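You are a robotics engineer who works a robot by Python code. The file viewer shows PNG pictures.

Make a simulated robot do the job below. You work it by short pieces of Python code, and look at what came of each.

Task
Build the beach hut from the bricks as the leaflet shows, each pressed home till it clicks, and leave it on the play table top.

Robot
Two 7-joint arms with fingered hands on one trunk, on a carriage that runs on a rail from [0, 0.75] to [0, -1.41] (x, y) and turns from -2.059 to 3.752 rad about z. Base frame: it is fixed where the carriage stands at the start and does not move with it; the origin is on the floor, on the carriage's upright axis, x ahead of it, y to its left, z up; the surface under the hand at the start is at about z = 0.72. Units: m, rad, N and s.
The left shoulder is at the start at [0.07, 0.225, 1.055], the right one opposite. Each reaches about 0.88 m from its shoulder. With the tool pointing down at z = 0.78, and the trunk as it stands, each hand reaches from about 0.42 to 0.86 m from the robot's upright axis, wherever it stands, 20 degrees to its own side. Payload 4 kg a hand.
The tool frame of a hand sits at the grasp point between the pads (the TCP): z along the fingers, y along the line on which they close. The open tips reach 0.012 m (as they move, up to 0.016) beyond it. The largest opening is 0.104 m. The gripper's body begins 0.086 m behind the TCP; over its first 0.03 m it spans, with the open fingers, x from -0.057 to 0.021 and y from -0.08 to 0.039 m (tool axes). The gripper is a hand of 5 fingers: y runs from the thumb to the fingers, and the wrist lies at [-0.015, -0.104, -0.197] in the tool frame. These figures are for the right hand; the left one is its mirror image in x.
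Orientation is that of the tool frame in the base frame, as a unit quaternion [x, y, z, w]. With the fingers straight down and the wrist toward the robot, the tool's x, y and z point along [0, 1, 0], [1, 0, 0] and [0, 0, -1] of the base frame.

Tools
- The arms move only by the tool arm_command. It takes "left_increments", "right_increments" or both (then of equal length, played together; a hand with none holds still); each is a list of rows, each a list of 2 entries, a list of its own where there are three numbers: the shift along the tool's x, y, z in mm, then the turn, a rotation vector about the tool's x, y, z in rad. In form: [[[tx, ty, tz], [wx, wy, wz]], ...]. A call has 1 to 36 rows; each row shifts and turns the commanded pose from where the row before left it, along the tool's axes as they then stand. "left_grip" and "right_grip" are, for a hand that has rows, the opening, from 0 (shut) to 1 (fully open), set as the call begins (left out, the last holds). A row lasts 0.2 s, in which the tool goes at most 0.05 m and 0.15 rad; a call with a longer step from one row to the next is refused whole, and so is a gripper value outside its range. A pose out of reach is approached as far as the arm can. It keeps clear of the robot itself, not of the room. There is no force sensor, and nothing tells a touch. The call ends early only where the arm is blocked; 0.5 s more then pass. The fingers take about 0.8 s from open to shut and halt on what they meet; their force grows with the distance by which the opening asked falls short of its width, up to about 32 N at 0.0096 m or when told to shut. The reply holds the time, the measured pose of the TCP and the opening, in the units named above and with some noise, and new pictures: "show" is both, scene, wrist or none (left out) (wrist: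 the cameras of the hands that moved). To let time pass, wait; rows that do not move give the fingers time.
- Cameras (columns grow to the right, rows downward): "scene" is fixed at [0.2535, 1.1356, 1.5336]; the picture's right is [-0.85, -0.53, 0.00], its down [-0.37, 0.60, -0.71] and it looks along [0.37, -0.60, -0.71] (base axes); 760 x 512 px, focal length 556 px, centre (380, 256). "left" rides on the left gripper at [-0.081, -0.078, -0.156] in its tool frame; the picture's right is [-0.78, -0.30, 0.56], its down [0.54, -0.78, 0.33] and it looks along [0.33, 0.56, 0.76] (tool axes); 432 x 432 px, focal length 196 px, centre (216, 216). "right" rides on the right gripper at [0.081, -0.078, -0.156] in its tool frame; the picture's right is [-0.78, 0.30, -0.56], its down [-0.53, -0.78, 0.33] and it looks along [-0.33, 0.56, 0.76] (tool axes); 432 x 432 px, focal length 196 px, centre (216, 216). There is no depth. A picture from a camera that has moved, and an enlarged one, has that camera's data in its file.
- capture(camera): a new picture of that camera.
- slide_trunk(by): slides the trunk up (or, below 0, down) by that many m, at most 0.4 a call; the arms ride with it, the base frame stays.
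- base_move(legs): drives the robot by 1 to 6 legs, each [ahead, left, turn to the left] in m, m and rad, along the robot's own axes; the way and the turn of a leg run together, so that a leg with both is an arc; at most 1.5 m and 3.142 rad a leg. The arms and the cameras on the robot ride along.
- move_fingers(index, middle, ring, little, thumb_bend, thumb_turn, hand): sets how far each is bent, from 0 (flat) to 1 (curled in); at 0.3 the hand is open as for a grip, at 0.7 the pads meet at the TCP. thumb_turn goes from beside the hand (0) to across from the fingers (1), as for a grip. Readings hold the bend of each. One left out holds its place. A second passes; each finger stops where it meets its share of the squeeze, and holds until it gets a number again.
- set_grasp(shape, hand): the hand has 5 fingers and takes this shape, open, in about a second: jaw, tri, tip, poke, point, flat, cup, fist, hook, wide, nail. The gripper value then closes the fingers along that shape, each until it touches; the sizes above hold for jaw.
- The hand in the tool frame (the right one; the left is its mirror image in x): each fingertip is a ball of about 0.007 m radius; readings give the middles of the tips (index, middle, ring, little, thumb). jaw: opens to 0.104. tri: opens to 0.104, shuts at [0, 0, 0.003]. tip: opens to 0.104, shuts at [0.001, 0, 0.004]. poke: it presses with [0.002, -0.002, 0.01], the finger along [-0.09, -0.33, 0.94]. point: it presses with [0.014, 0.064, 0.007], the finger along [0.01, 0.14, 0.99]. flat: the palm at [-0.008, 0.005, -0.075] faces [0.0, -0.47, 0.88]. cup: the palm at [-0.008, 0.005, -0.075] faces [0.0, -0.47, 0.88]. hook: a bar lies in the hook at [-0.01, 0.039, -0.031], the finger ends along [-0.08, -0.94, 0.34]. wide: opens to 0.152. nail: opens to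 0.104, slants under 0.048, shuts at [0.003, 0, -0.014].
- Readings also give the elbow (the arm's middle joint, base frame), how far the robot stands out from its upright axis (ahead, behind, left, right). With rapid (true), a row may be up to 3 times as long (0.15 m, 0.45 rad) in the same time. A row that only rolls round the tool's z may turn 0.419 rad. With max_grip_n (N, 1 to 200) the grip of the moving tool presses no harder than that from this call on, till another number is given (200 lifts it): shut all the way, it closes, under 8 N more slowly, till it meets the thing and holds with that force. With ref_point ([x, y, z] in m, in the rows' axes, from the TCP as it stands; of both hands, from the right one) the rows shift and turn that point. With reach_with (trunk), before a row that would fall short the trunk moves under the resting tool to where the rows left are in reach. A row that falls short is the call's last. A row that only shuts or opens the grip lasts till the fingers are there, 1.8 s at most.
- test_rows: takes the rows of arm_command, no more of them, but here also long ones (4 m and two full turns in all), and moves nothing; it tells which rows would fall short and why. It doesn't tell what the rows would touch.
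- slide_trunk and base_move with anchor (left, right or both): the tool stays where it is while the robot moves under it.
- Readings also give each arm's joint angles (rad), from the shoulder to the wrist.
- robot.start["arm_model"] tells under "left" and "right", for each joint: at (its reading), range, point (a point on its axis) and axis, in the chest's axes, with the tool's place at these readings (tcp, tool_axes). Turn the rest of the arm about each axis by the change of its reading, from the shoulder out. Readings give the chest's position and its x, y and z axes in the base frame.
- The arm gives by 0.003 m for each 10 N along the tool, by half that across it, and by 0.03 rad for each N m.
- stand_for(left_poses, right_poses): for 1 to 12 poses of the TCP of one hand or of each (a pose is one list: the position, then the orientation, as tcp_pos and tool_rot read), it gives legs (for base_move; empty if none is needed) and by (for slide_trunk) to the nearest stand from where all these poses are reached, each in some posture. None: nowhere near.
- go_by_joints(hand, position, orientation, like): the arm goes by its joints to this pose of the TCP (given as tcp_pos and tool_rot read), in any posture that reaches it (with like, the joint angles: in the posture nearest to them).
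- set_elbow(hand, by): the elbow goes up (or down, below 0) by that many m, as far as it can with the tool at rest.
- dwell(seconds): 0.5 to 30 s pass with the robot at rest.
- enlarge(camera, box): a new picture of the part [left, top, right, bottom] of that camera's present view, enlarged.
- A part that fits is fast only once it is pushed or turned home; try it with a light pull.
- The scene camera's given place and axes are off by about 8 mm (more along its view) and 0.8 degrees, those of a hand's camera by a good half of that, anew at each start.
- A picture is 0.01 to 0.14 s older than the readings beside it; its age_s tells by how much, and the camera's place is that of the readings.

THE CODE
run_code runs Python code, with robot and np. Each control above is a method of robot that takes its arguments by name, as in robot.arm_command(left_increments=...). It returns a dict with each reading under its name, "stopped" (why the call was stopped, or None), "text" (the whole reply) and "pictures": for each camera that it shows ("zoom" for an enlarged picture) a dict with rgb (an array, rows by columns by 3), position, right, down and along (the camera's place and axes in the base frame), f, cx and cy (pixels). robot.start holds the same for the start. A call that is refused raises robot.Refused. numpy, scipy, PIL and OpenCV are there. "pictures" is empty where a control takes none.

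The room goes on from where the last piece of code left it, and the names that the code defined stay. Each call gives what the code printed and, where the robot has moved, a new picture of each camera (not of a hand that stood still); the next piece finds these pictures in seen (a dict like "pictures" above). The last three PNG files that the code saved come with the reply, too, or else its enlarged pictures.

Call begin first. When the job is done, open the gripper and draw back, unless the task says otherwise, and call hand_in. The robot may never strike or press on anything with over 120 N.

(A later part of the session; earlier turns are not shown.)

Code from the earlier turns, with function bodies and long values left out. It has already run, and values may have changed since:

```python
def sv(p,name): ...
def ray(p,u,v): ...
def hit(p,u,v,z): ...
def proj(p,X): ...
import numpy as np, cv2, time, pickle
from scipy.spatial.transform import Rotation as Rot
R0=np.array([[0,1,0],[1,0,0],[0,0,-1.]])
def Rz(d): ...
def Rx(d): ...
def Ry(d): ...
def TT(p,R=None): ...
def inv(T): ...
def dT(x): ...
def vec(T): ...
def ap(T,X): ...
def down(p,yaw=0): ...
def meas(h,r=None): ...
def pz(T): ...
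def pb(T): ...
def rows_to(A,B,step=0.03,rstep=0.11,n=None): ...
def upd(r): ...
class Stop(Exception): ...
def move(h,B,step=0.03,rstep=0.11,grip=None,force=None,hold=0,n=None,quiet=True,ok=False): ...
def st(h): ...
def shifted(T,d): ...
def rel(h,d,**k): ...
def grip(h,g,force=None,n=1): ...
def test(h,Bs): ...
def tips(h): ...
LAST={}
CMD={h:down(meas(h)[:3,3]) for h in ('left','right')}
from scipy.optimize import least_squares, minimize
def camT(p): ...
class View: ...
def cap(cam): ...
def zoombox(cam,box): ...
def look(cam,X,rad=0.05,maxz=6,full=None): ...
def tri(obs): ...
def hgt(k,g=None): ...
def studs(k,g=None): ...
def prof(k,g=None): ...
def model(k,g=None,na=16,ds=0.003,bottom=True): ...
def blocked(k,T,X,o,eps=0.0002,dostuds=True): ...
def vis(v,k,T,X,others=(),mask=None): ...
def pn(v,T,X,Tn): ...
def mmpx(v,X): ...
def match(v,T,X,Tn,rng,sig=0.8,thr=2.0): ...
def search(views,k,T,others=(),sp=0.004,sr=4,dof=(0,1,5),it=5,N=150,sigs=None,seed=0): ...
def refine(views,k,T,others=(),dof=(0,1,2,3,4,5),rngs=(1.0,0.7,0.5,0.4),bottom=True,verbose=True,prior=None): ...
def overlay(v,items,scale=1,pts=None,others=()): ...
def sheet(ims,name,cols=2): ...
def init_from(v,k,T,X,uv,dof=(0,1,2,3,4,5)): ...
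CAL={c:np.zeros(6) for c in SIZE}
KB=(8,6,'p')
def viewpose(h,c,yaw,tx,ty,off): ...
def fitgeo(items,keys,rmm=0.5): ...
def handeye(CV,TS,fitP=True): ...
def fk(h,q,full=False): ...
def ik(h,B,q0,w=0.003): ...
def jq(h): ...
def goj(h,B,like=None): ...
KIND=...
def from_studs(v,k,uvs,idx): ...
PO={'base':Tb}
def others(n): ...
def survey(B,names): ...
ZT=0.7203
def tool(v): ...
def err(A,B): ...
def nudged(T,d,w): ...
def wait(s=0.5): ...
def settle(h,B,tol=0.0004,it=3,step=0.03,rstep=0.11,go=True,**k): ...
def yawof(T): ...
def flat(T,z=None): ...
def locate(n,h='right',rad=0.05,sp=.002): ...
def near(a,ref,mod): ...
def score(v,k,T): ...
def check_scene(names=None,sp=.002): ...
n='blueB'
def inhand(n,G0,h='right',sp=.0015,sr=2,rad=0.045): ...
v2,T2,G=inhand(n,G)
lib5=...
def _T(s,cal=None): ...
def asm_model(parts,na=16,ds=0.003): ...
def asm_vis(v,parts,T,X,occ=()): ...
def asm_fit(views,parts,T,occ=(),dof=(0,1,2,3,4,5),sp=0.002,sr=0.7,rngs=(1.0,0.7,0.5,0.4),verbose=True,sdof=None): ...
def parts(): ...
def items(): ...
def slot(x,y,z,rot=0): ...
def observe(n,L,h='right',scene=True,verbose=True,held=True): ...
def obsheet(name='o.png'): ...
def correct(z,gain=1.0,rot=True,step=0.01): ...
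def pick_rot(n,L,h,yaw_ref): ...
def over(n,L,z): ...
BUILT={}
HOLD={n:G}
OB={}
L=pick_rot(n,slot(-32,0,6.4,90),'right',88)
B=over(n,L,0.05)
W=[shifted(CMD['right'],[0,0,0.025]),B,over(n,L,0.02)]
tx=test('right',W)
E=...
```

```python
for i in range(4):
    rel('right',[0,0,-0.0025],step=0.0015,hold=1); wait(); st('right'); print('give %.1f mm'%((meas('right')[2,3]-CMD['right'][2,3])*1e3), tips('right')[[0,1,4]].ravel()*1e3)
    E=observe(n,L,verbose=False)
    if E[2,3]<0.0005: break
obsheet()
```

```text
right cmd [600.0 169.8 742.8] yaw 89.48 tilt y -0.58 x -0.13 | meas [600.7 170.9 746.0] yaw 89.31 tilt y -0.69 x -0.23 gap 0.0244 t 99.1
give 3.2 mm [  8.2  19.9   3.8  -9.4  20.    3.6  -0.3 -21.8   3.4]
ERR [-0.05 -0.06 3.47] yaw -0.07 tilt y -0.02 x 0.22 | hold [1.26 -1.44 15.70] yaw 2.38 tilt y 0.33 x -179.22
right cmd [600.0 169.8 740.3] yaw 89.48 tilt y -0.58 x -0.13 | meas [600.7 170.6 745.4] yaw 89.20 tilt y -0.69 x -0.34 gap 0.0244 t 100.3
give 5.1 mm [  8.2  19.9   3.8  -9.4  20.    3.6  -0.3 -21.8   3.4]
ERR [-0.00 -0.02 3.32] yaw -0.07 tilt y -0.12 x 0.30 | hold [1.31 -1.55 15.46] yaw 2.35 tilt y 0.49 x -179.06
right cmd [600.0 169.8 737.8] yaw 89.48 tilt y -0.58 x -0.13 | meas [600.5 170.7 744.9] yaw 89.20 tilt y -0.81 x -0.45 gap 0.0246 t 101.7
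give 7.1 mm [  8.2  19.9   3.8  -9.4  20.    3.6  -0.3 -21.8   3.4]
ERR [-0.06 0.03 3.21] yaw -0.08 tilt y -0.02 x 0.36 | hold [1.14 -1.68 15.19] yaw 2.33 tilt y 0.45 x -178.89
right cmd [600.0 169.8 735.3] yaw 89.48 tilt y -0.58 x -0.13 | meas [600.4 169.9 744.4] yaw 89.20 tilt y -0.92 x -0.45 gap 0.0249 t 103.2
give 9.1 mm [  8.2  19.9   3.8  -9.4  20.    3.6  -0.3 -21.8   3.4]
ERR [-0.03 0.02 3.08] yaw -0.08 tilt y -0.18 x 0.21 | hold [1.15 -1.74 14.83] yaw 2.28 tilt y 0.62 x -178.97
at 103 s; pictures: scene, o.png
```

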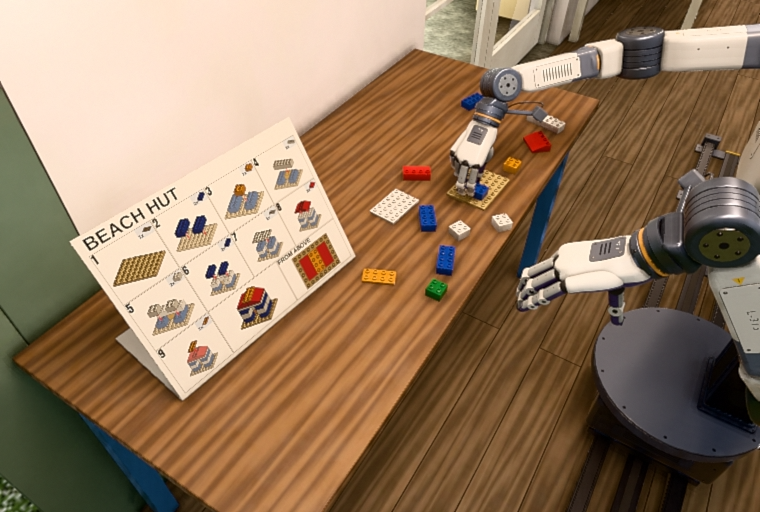

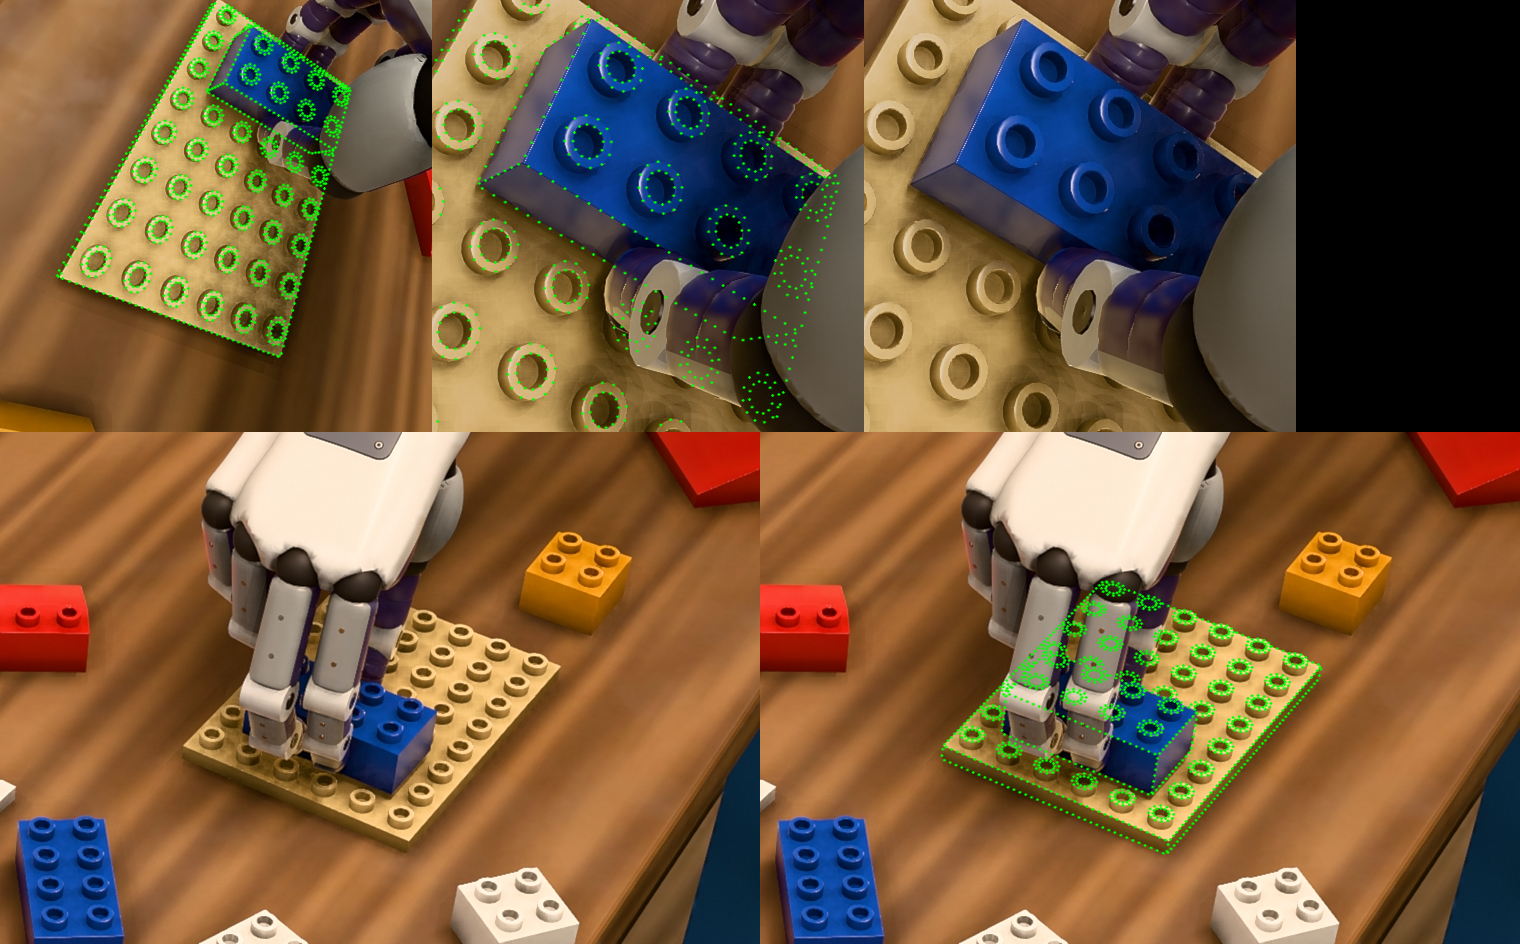

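```python
grip('right',0,force=32)
for i in range(4):
    rel('right',[0,0,-0.002],step=0.0015,hold=1); wait(); st('right'); print('give %.1f mm'%((meas('right')[2,3]-CMD['right'][2,3])*1e3), tips('right')[[0,1,4]].ravel()*1e3)
    E=observe(n,L,verbose=False)
    if E[2,3]<0.0006: break
obsheet()
```

```text
right cmd [600.0 169.8 733.3] yaw 89.48 tilt y -0.58 x -0.13 | meas [600.8 171.0 744.0] yaw 89.09 tilt y -0.92 x -0.45 gap 0.0239 t 105.4
give 10.7 mm [  9.   20.5   3.4  -8.4  19.1   3.1   0.  -20.1   3.9]
ERR [-0.06 0.03 2.98] yaw -0.05 tilt y -0.06 x -0.15 | hold [1.50 -1.65 14.25] yaw 2.10 tilt y 0.55 x -179.28
right cmd [600.0 169.8 731.3] yaw 89.48 tilt y -0.58 x -0.13 | meas [600.3 169.8 743.8] yaw 89.09 tilt y -0.92 x -0.45 gap 0.0238 t 106.5
give 12.5 mm [  9.   20.5   3.4  -8.4  19.1   3.1  -0.4 -21.    3.4]
ERR [-0.05 -0.04 2.87] yaw -0.01 tilt y -0.17 x -0.14 | hold [1.63 -1.74 14.13] yaw 2.05 tilt y 0.66 x -179.30
right cmd [600.0 169.8 729.3] yaw 89.48 tilt y -0.58 x -0.13 | meas [600.7 171.0 741.8] yaw 88.97 tilt y -0.69 x -0.57 gap 0.0238 t 107.7
give 12.5 mm [  9.   20.5   3.4  -8.4  19.1   3.1  -0.4 -20.    3.1]
ERR [-0.09 0.06 0.99] yaw -0.02 tilt y 0.63 x -0.10 | hold [1.31 -1.71 14.20] yaw 2.01 tilt y -0.08 x -179.34
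right cmd [600.0 169.8 727.3] yaw 89.48 tilt y -0.58 x -0.13 | meas [600.8 171.1 741.7] yaw 89.09 tilt y -0.69 x -0.57 gap 0.0238 t 108.9
give 14.4 mm [  9.   20.5   3.4  -8.4  19.1   3.1  -0.4 -20.    3.1]
ERR [-0.06 0.03 0.95] yaw 0.02 tilt y 0.61 x -0.11 | hold [1.52 -1.67 14.13] yaw 2.03 tilt y -0.05 x -179.38
at 109 s; pictures: scene, o.png
```

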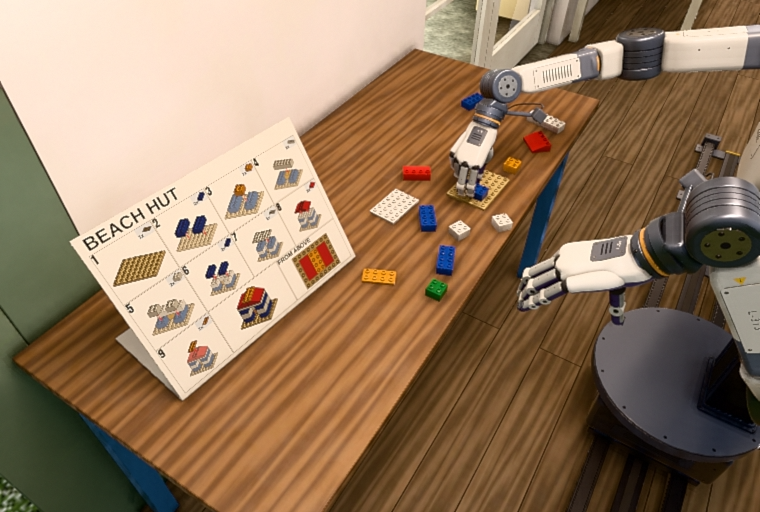

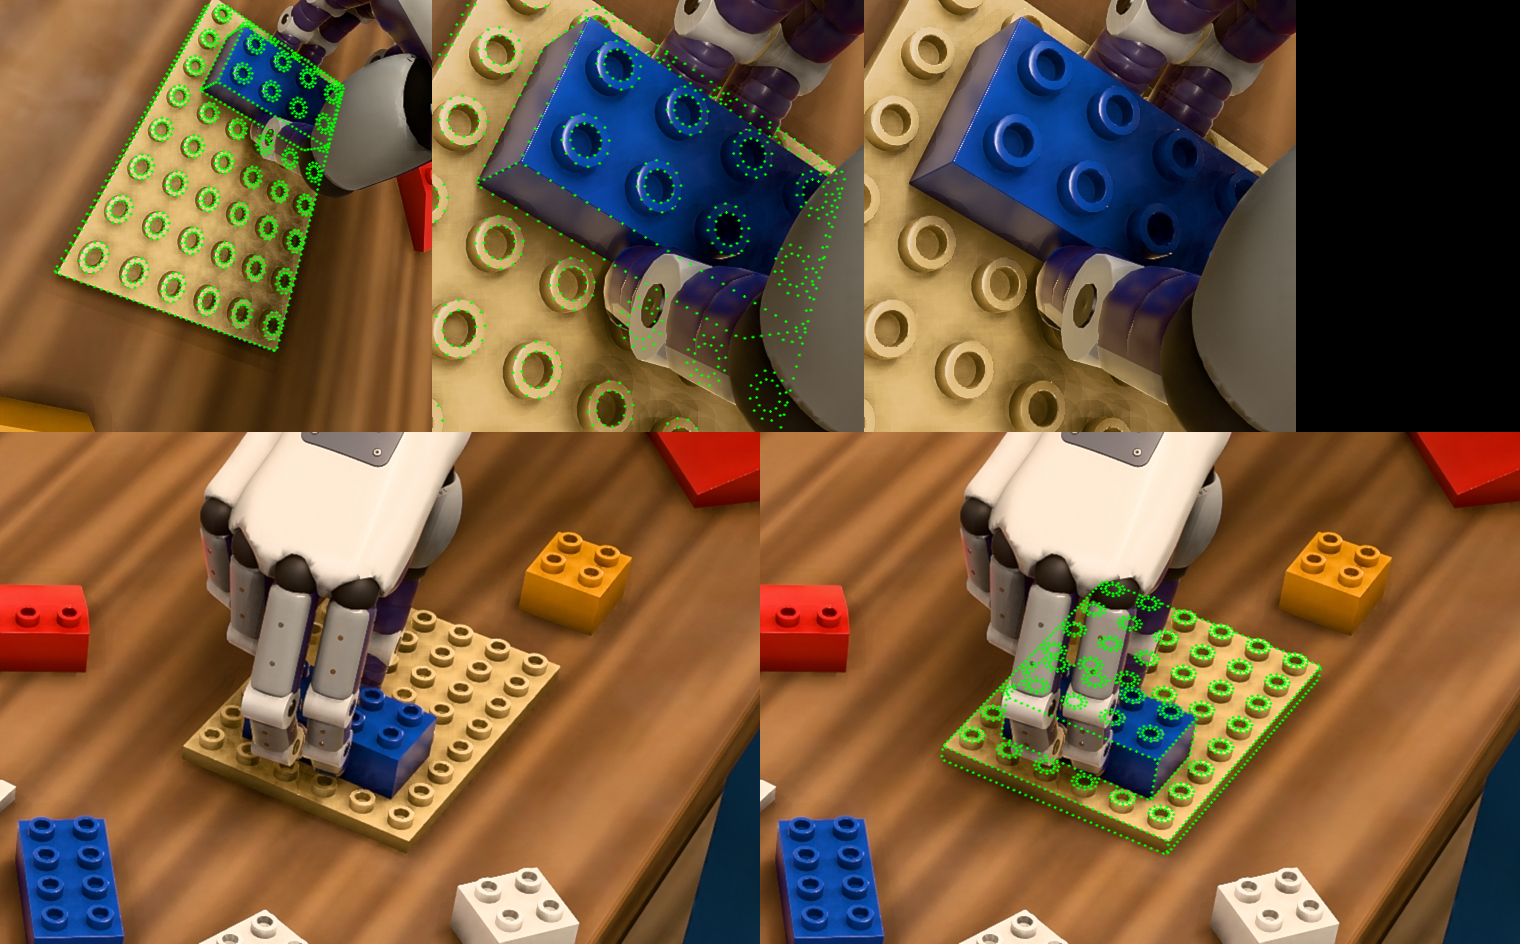

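```python
def give(h='right'): return (meas(h)[2,3]-CMD[h][2,3])*1e3
def unload(h='right',extra=0.0):
    rel(h,[0,0,max(0,give(h))*1e-3+extra],step=0.004,hold=1)
unload(extra=0.0008); st('right')
grip('right',0.44); wait(); st('right')
rel('right',[0,0,0.028],step=0.01,hold=1); wait()
PO[n]=OB['Tn']; observe(n,L,held=False); PO[n]=OB['Tn']
grip('right',0,force=20); wait(); print(tips('right')*1e3); st('right')
obsheet()
```

```text
right cmd [600.0 169.8 742.5] yaw 89.48 tilt y -0.58 x -0.13 | meas [599.0 170.2 742.5] yaw 89.20 tilt y -0.35 x -0.23 gap 0.0235 t 110.0
right cmd [600.0 169.8 742.5] yaw 89.48 tilt y -0.58 x -0.13 | meas [598.9 169.8 742.2] yaw 89.31 tilt y -0.35 x -0.23 gap 0.0462 t 111.9
  asm [597.24 137.37 721.65] yaw -92.35 tilt y 0.14 x -0.01 | right 1179/1350 med 0.12; right 379/488 med 0.26
  asm [596.41 137.27 720.30] yaw -92.29 tilt y 0.00 x 0.00 | scene 949/1307 med 0.46
  fit (4, 2, 'b') [597.72 169.32 727.63] yaw 177.79 tilt y 0.54 x -0.30 | right 310/367 med 0.29; scene 187/353 med 0.59
  hand only [-0.26 -0.19 0.54] yaw -0.00 tilt y 0.73 x -0.19
ERR [-0.04 -0.08 0.93] yaw 0.07 tilt y 0.54 x -0.30 | hold 
[[  8.7   5.5   4.5]
 [ -9.1  -1.8   0.9]
 [-25.5  -7.3 -60.9]
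 [-35.4  -7.8 -67. ]
 [  2.4   1.3   1.1]]
right cmd [600.0 169.8 770.5] yaw 89.48 tilt y -0.58 x -0.13 | meas [598.9 170.7 771.0] yaw 89.31 tilt y -0.35 x -0.23 gap 0.0 t 116.2
at 116 s; pictures: scene, right, o.png
```

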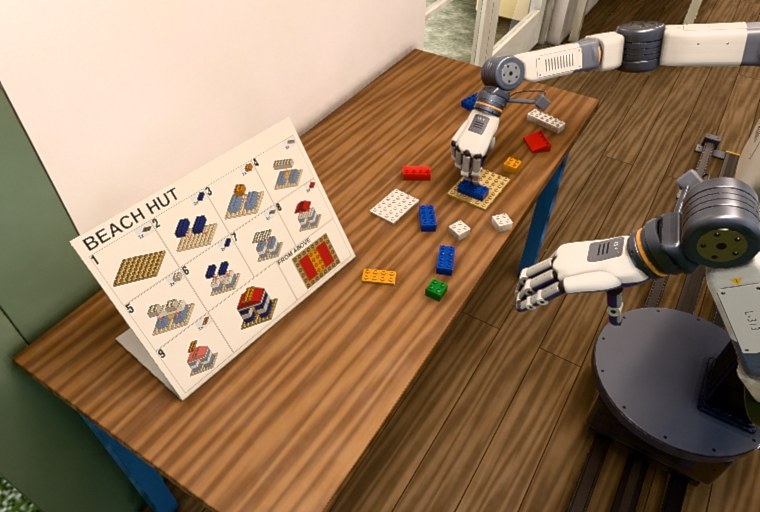

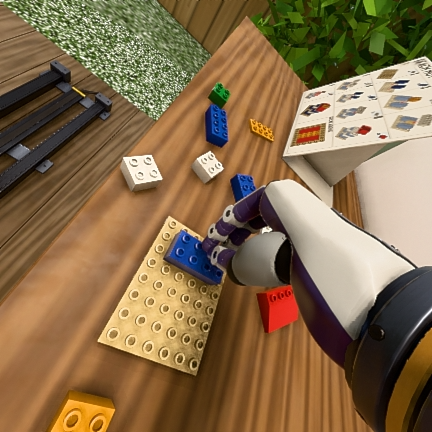

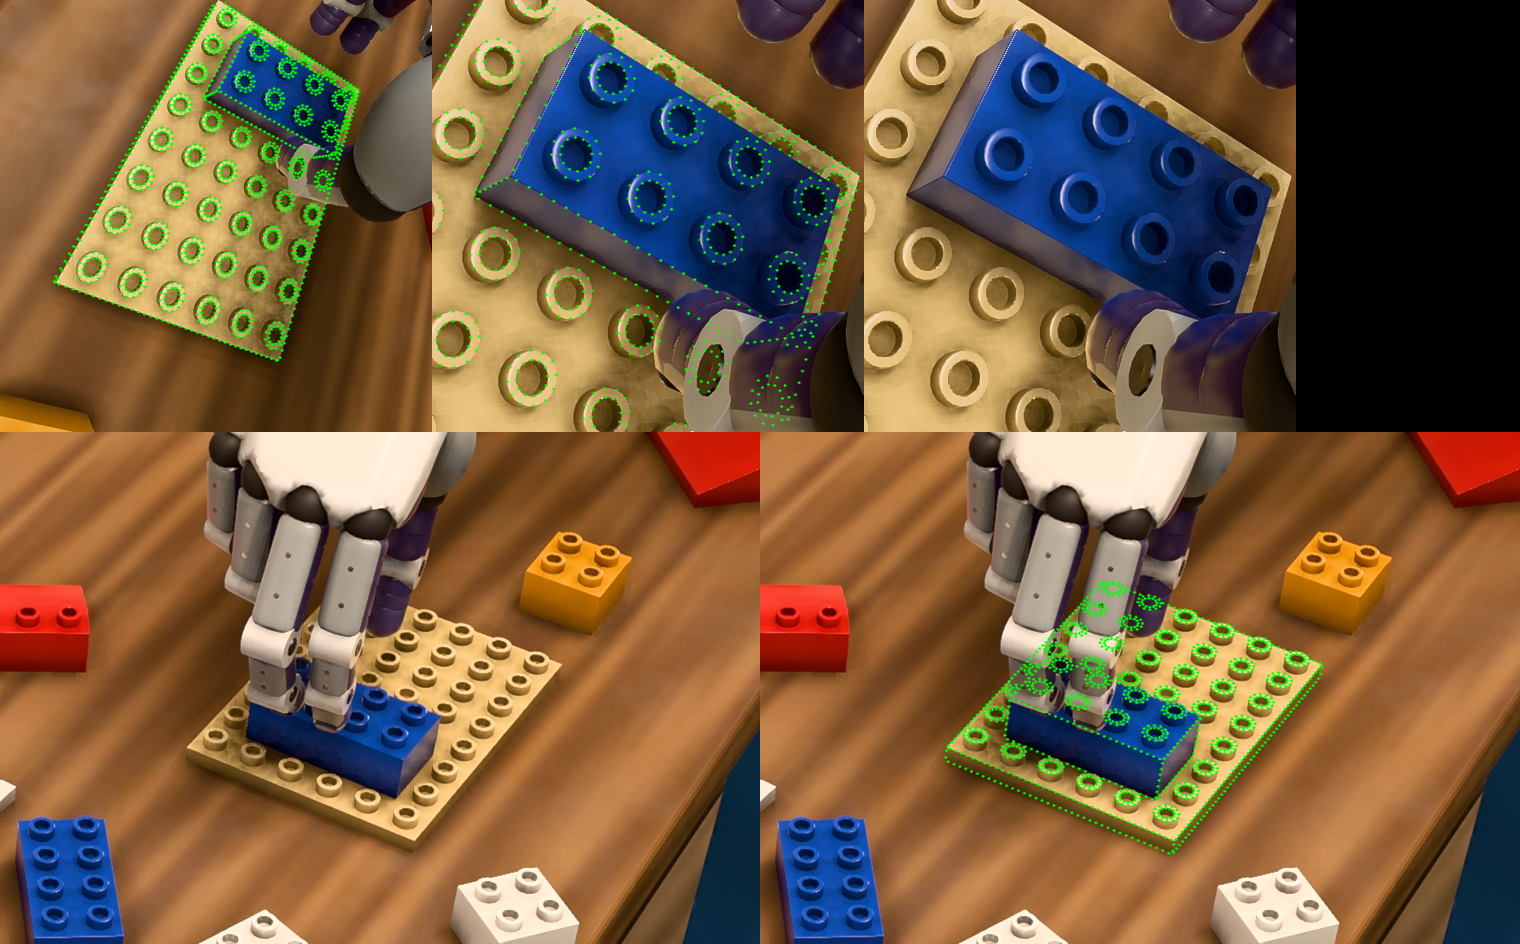

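```python
grip('right',0.04); wait(); print(tips('right')*1e3)
Tn=PO[n]; top=ap(Tn,[0,0,0.0192+0.004])
B=down([top[0],top[1]-0.001,top[2]+0.0105+0.004],near(yawof(Tn)+90,88,180))
settle('right',B,step=0.01); st('right')
for i in range(8):
    rel('right',[0,0,-0.003],step=0.002,hold=1); print('cmd z %.1f meas %.1f give %.1f'%(CMD['right'][2,3]*1e3,meas('right')[2,3]*1e3,give()), (tips('right')[[0,1,4]].ravel()*1e3).round(1))
    if give()>14: break
wait(); observe(n,L,held=False); obsheet()
```

```text
[[  8.5   9.2   4.2]
 [ -9.    9.    3.4]
 [-25.6  -7.1 -55.2]
 [-36.5  -7.5 -62.1]
 [ -0.5  -9.9   2.4]]
right cmd [596.8 167.2 766.4] yaw 87.44 tilt y -0.00 x -0.23 | meas [597.6 168.3 766.7] yaw 87.36 tilt y 0.23 x -0.12 gap 0.0034 t 120.0
cmd z 763.4 meas 763.1 give -0.3 [ 8.5  9.2  4.2 -9.   9.   3.4 -0.5 -9.9  2.4]
cmd z 760.4 meas 763.2 give 2.8 [ 8.5  9.2  4.2 -9.   9.   3.4 -0.5 -9.9  2.4]
cmd z 757.4 meas 762.4 give 5.0 [ 8.3  7.9  3.2 -9.   8.8  3.6 -0.5 -9.9  2.4]
cmd z 754.4 meas 762.3 give 7.9 [ 8.3  7.9  3.2 -8.8  8.6  2.8 -0.5 -9.9  2.4]
cmd z 751.4 meas 762.3 give 10.9 [ 8.7  8.4  4.1 -7.9  9.   4.5 -0.5 -9.9  2.4]
cmd z 748.4 meas 761.2 give 12.8 [ 7.8  8.2  3.2 -9.9  9.1  3.7 -0.5 -9.9  2.4]
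cmd z 745.4 meas 760.7 give 15.3 [ 8.8  7.5  2.8 -8.8  9.1  2.8 -0.5 -9.9  2.4]
  asm [596.85 137.76 721.46] yaw -92.25 tilt y 0.15 x 0.10 | right 1217/1346 med 0.16; right 435/520 med 0.23
  asm [596.42 137.29 720.30] yaw -92.30 tilt y 0.00 x 0.00 | scene 947/1310 med 0.46
  fit (4, 2, 'b') [597.84 169.36 727.32] yaw 177.65 tilt y 0.29 x 1.39 | right 214/364 med 0.36; scene 193/337 med 0.58
  hand only [-0.37 -0.25 0.19] yaw -0.15 tilt y 0.44 x 1.45
ERR [-0.13 -0.10 0.62] yaw -0.05 tilt y 0.29 x 1.39 | hold
at 127 s; pictures: scene, right, o.png
```

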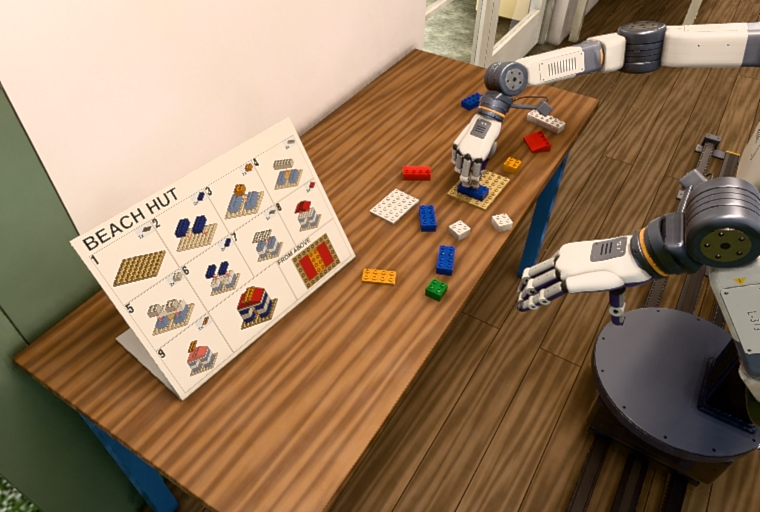

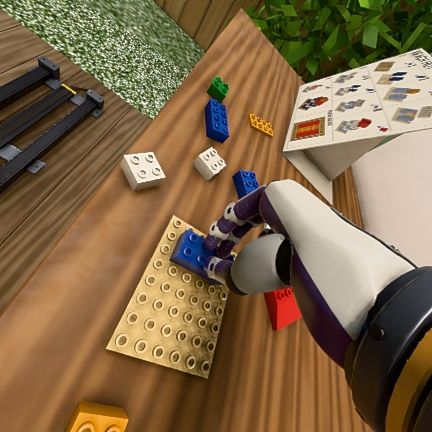

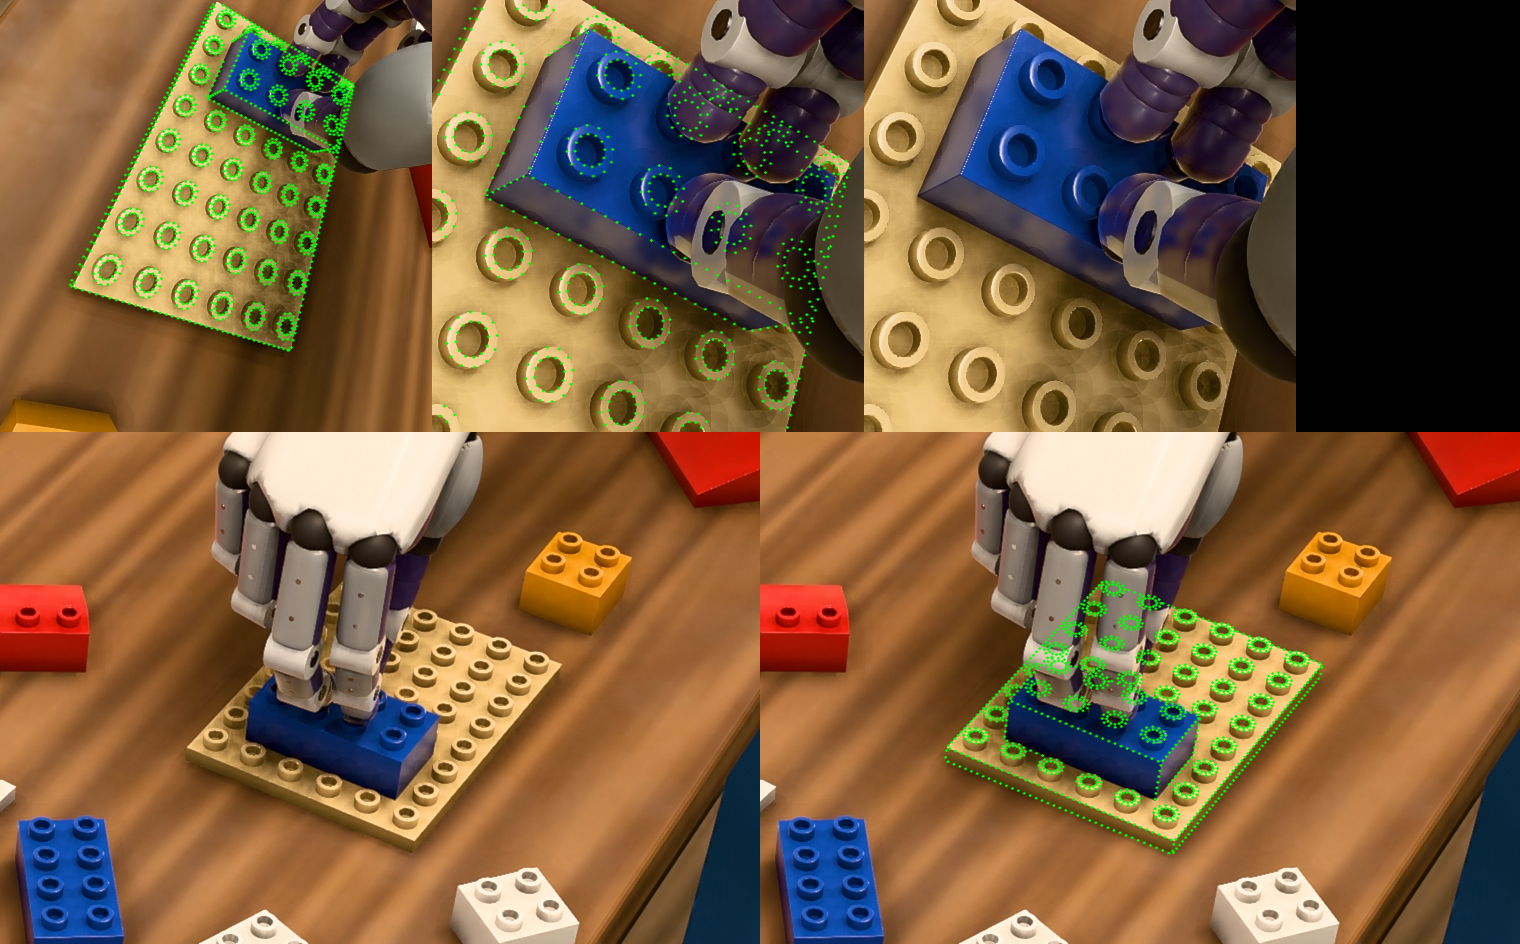

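```python
def press(gmax=14,h='right',step=0.003,maxd=0.035,verbose=True):
    z0=CMD[h][2,3]; log=[]
    while z0-CMD[h][2,3]<maxd:
        s=min(step,max(0.001,(gmax-max(give(h),0))*1e-3+0.0003))
        rel(h,[0,0,-s],step=0.002,hold=1); log.append('%.1f/%.1f'%(meas(h)[2,3]*1e3,give(h)))
        if give(h)>gmax: break
    if verbose: print('  press z/give:',' '.join(log))
def lift(h='right',extra=0.006):
    unload(h); rel(h,[0,0,extra],step=0.006,hold=1)
lift(extra=0.005)
Tn=PO['base']@L; top=ap(Tn,[0,0,0.0192+0.004]); yaw=near(yawof(Tn)+90,88,180)
B=down([top[0],top[1],top[2]+0.0105+0.004],yaw)@TT([0,-0.009,0])
settle('right',B,step=0.01); st('right')
press(15)
wait(); observe(n,L,held=False); obsheet()
```

```text
right cmd [598.6 159.5 764.1] yaw 87.90 tilt y -0.23 x -0.22 | meas [598.5 158.7 764.0] yaw 87.82 tilt y 0.11 x -0.35 gap 0.0042 t 130.9
  press z/give: 761.0/-0.1 760.0/1.9 757.8/2.7 758.7/6.6 758.7/9.6 758.8/12.7 758.6/15.1
  asm [596.84 134.37 722.36] yaw -91.55 tilt y 0.05 x 0.11 | right 1183/1286 med 0.14; right 332/403 med 0.26
  asm [596.72 134.54 720.30] yaw -91.65 tilt y 0.00 x 0.00 | scene 964/1323 med 0.46
  fit (4, 2, 'b') [597.77 166.62 727.36] yaw 178.25 tilt y 0.30 x 1.33 | right 201/365 med 0.41; scene 214/339 med 0.53
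  hand only [-0.09 -0.40 -0.05] yaw 0.16 tilt y -0.27 x 1.41
ERR [-0.12 -0.10 0.66] yaw -0.10 tilt y 0.30 x 1.33 | hold
at 138 s; pictures: scene, right, o.png
```

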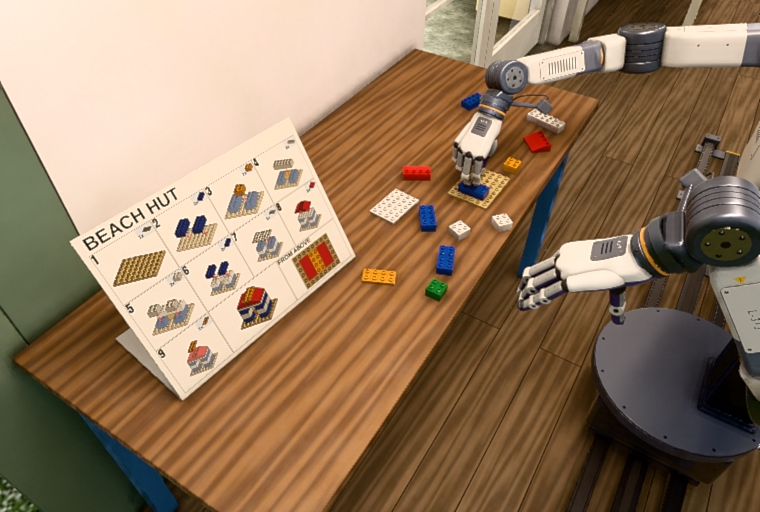

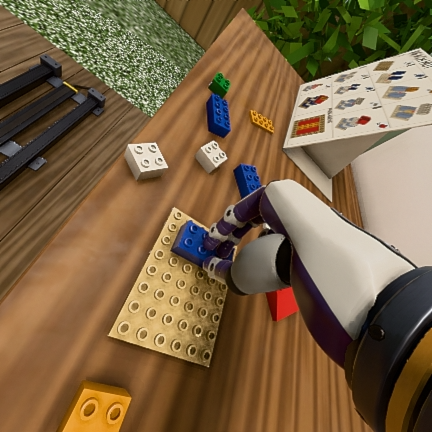

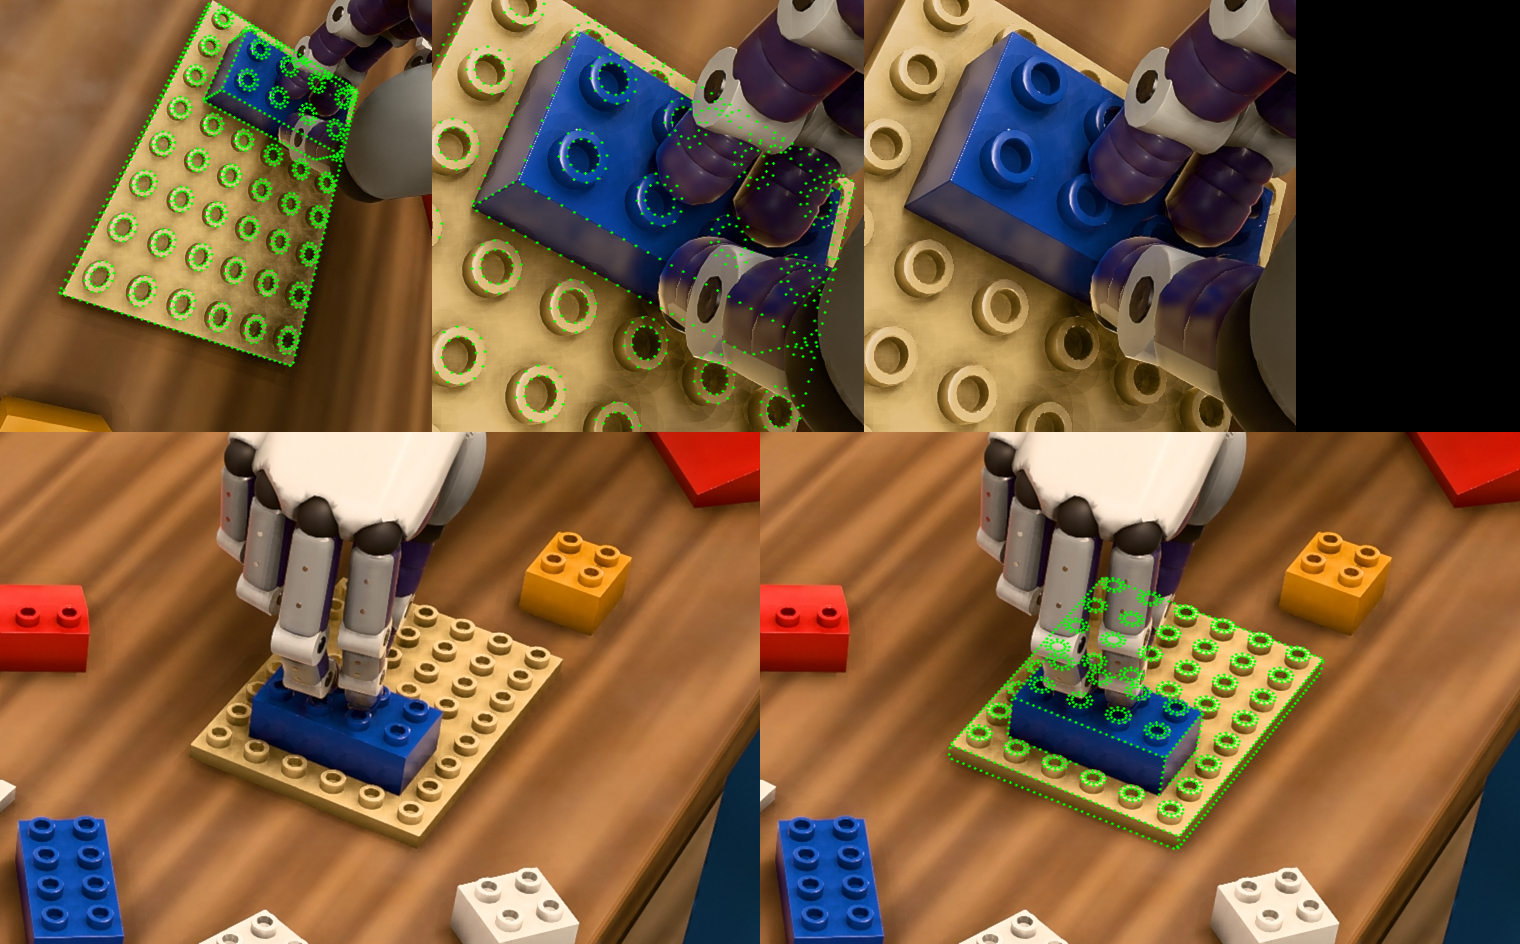

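```python
PO[n]=OB['Tn']
lift(extra=0.03)
c=ap(PO['base']@L,[0,0,.01])
B=viewpose('right',c,88,-20,0,[.045,0.0,.075]); print(pz(B)); tx=test('right',B); print(tx)
if 'every row' in tx:
    move('right',B,hold=1); wait(); observe(n,L,held=False); PO[n]=OB['Tn']
    v=look('right',c,0.02); vs=look('scene',c,0.02)
    sheet([cv2.resize(OB['vb'].img,None,fx=2,fy=2,interpolation=cv2.INTER_CUBIC),cv2.resize(vs.img[156:356,260:500],None,fx=4,fy=4,interpolation=cv2.INTER_CUBIC)],'o2.png')
    obsheet()
```

```text
[641.7 139.3 807.2] yaw 88.00 tilt y -20.00 x 0.00
every row is in reach
right fingertips at the last pose, as now bent (base frame): [[0.633, 0.15, 0.806], [0.651, 0.149, 0.806], [0.666, 0.114, 0.856], [0.677, 0.11, 0.863], [0.641, 0.131, 0.801]]
  asm [593.07 137.03 717.36] yaw -93.64 tilt y -0.17 x 0.02 | right 618/1226 med 0.78; right 125/409 med 1.17
  asm [592.38 137.00 720.30] yaw -94.84 tilt y 0.00 x 0.00 | scene 1009/1252 med 0.41
  fit (4, 2, 'b') [596.93 165.22 730.67] yaw 178.88 tilt y 1.39 x 3.02 | right 127/357 med 0.94; scene 139/354 med 0.74
  hand only [-2.09 3.22 3.77] yaw 3.84 tilt y 0.95 x 2.84
ERR [-2.15 3.51 3.97] yaw 3.72 tilt y 1.39 x 3.02 | hold
at 143 s; pictures: scene, right, o2.png, o.png
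```

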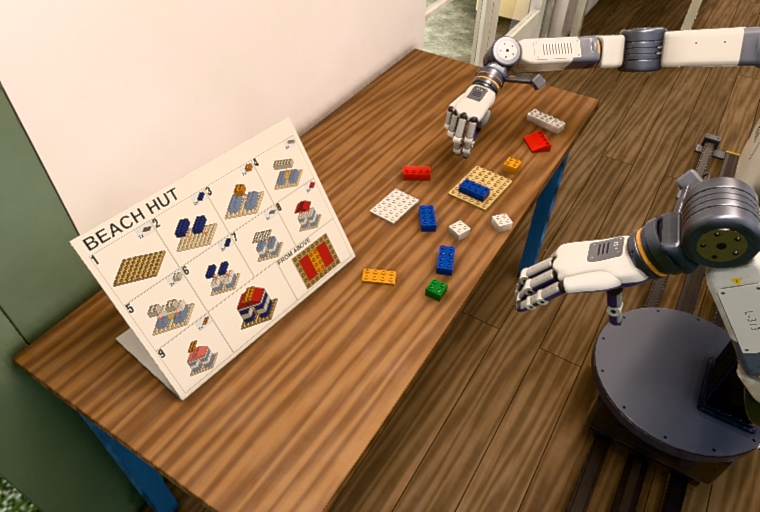

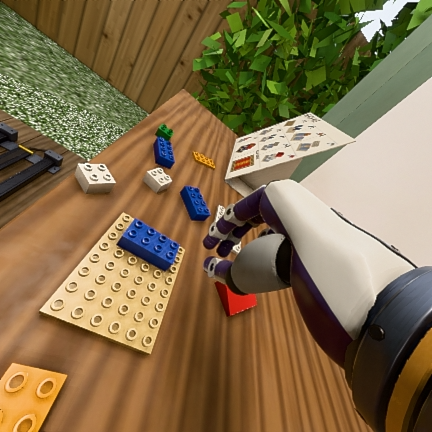

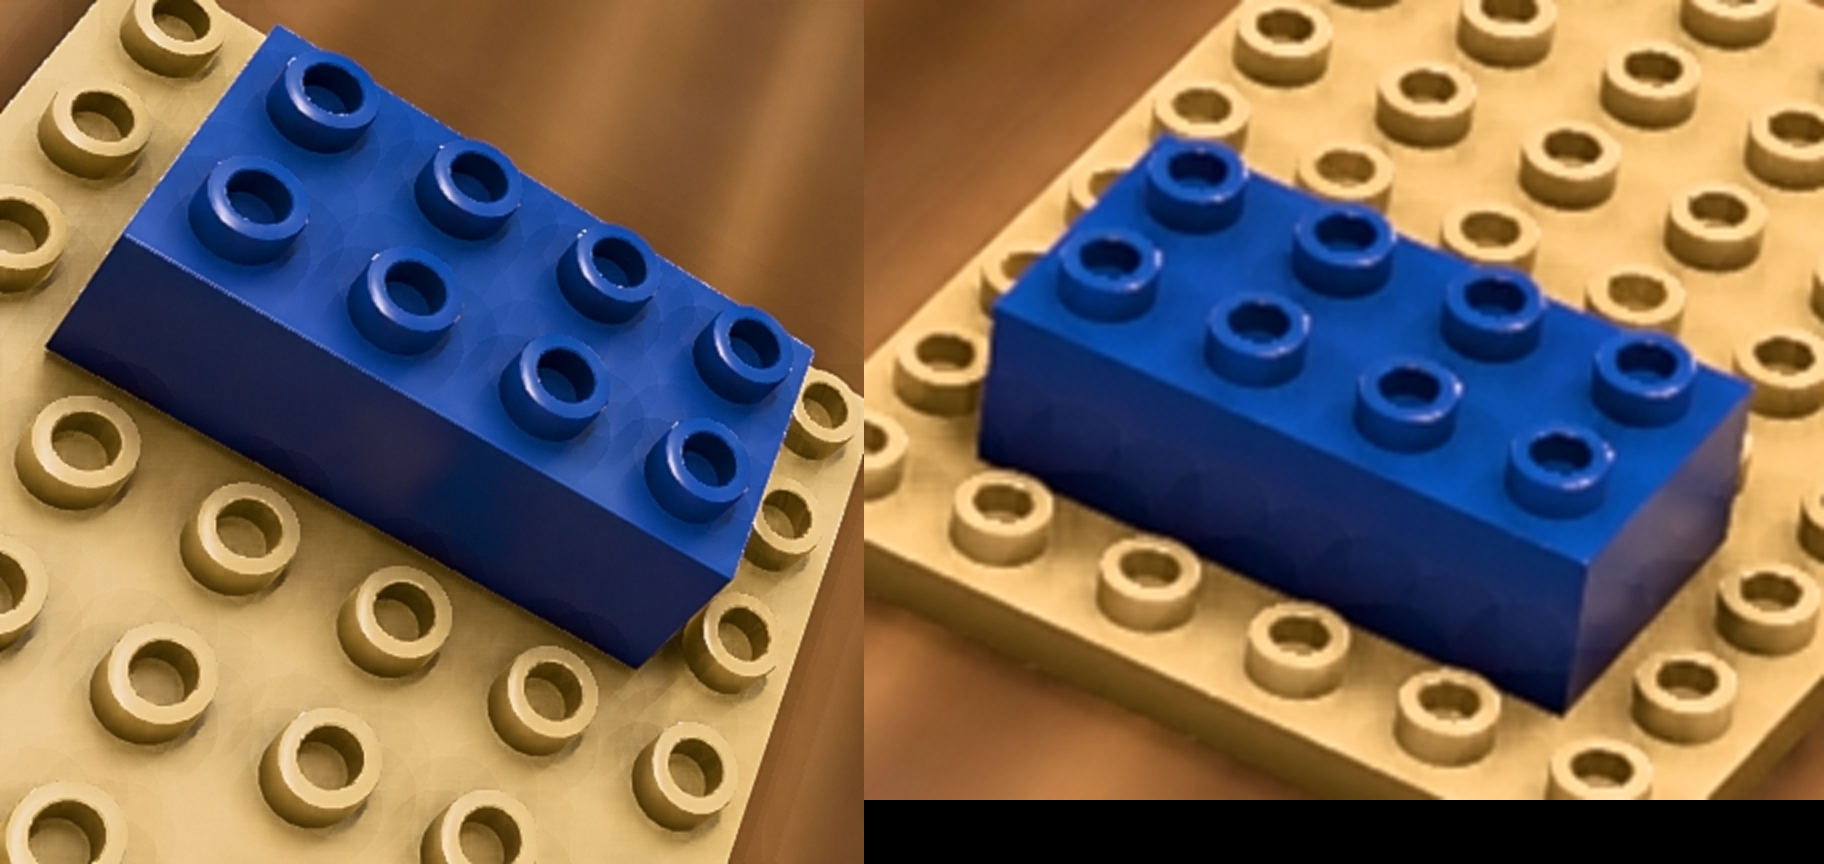

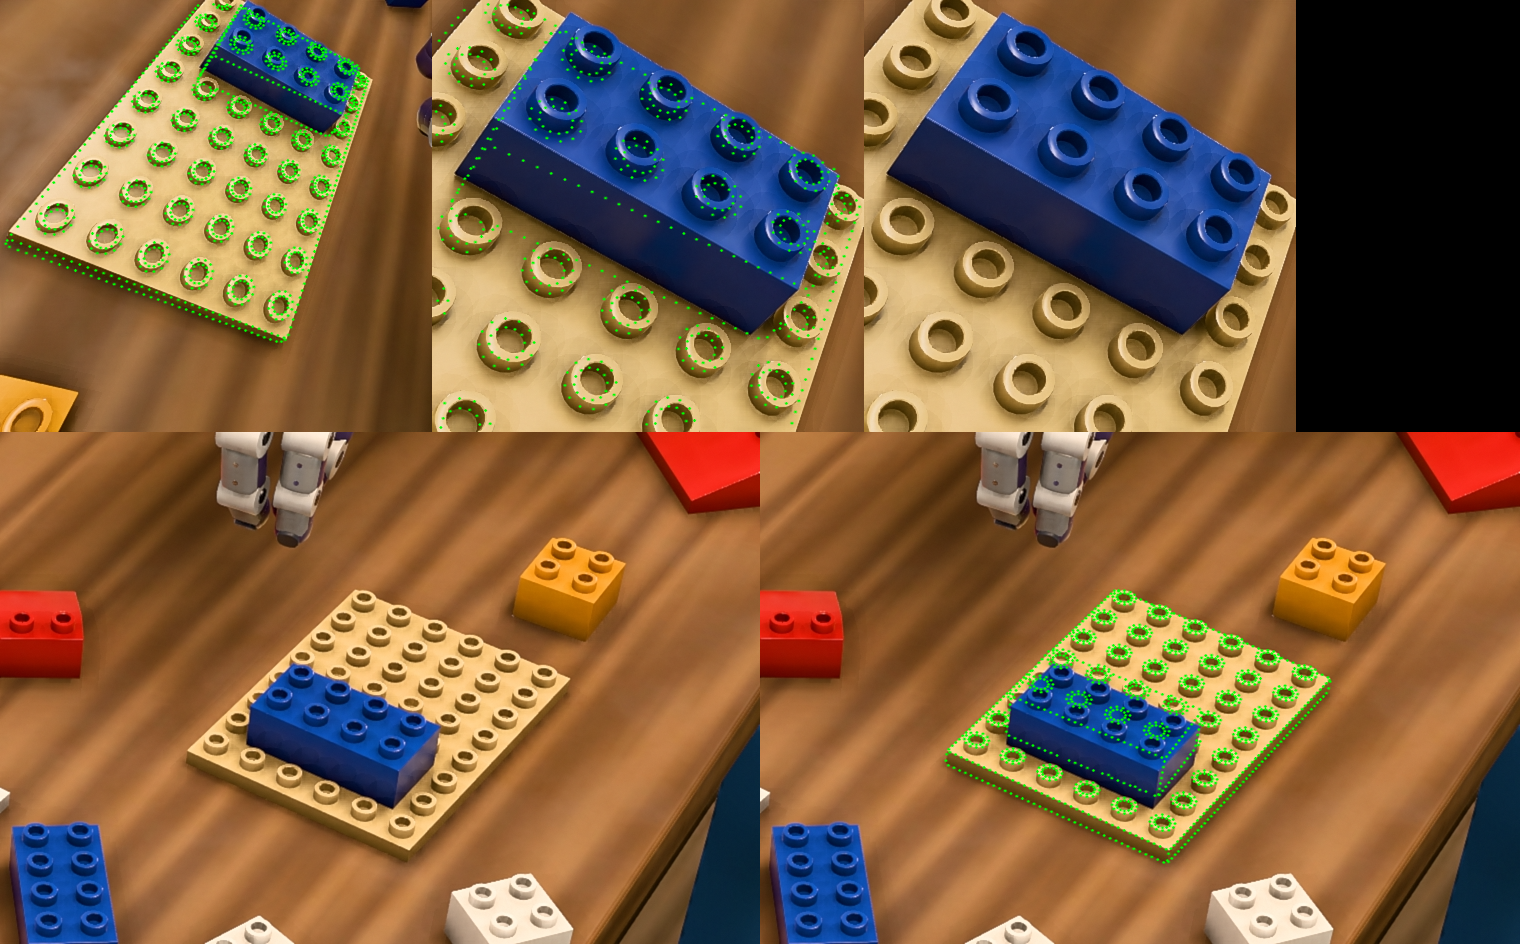

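```python
lib6=r'''
def find_base(occ=(),zc=0.01,verbose=True,sp=0.003,sr=2.0):
    Ta=PO['base']; P=parts(); vs=look('scene',ap(Ta,[0,0,zc]),0.05); best=None
    for s_,r_ in ((0.001,0.5),(sp,sr),(sp*2,sr*2)):
        T=asm_fit([vs],P,Ta,occ=occ,dof=(0,1,5),sp=s_,sr=r_,verbose=False)
        if best is None or LAST['frac']>best[0]: best=(LAST['frac'],T)
        if best[0]>0.62: break
    if verbose: print('  scene base',pb(best[1]),'frac %.2f'%best[0])
    return vs,best[1],best[0]
def observe(n,L,h='right',scene=True,verbose=True,held=True,E0=None):
    "pose of brick n against its slot L"
    k=KIND[n]; full=cap(h); P=[p for p,m in zip(parts(),['base']+list(BUILT)) if m!=n]; keep=dict(BUILT); BUILT.pop(n,None)
    try:
        if E0 is None: E0=REL.get(n,np.eye(4))
        Tn=tool(full)@HOLD[n] if held else PO['base']@L@E0; vs=None; Ts=PO['base']
        if scene:
            vs,T,fr=find_base([(k,Tn)],L[2,3]*.6+.01,verbose)
            if fr<0.3: print('  scene fit poor',fr); vs=None
            else: Ts=T
        if not held: Tn=Ts@L@E0
        rad=max(0.042,max(k[:2])*0.008+0.014)
        vb=look(h,ap(Tn,[0,0,.008]),rad,full=full); va=look(h,ap(Ts,[0,0,max(0.005,L[2,3]*.6)]),0.095,full=full)
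        Th=asm_fit([va,vb],P,Ts,occ=[(k,Tn)],verbose=verbose,sp=.002,sr=0.4 if vs is not None else 1.5); fa=LAST['frac']
        if vs is None: Ts=flat(Th,ZT)
        if fa<0.5: print('  HAND FIT POOR',fa)
        adj=Ts@inv(Th); va.adj=vb.adj=adj; PO['base']=Ts; occ=items()
        if held: Tn=adj@Tn
        Tn=search([vb],k,Tn,occ,sp=.0008,sr=1,dof=(0,1,2,3,4,5),N=150,it=4); Tn=refine([vb],k,Tn,occ,verbose=False)
        E1=inv(Ts@L)@Tn
        if vs is not None: Tn=refine([vb,vs],k,Tn,occ,verbose=verbose)
        E=inv(Ts@L)@Tn; REL[n]=E
        if held: HOLD[n]=inv(adj@tool(vb))@Tn
        if verbose: print('  hand only',pb(E1))
        a,b=k[0]*.008,k[1]*.008; cz=ap(E,[[-a,-b,0],[a,-b,0],[a,b,0],[-a,b,0]])[:,2]*1e3
        print('ERR',pb(E),'corners',cz.round(1),('| hold '+pb(HOLD[n])) if held else '')
        OB.update(va=va,vb=vb,vs=vs,Tn=Tn,adj=adj,E=E,n=n,L=L,h=h,occ=occ,fa=fa)
    finally:
        BUILT.clear(); BUILT.update(keep)
    return E
def obsheet(name='o.png'):
    it=OB['occ']+[(KIND[OB['n']],OB['Tn'])]
    ims=[overlay(OB['va'],it),overlay(OB['vb'],it),OB['vb'].img]
    if OB['vs'] is not None: ims+=[OB['vs'].img[:,60:700],overlay(OB['vs'],it)[:,60:700]]
    sheet(ims,name,3)
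'''
open('lib6.py','w').write(lib6); exec(lib6); REL={}
observe(n,L,held=False,E0=np.eye(4)); obsheet()
```

```text
scene base [592.39 136.95 720.30] yaw -94.85 tilt y 0.00 x 0.00 frac 0.80
  asm [593.36 137.04 720.05] yaw -94.80 tilt y 0.13 x -0.15 | right 1216/1285 med 0.18; right 446/458 med 0.20
  fit (4, 2, 'b') [595.08 168.80 727.26] yaw 175.20 tilt y -0.01 x 1.67 | right 306/348 med 0.26; scene 294/335 med 0.44
  hand only [-0.09 -0.58 -0.02] yaw -0.00 tilt y 0.07 x 1.38
ERR [0.01 0.04 0.56] yaw 0.05 tilt y -0.01 x 1.67 corners [0.1 0.1 1.  1. ]
at 143 s; pictures: o.png
```

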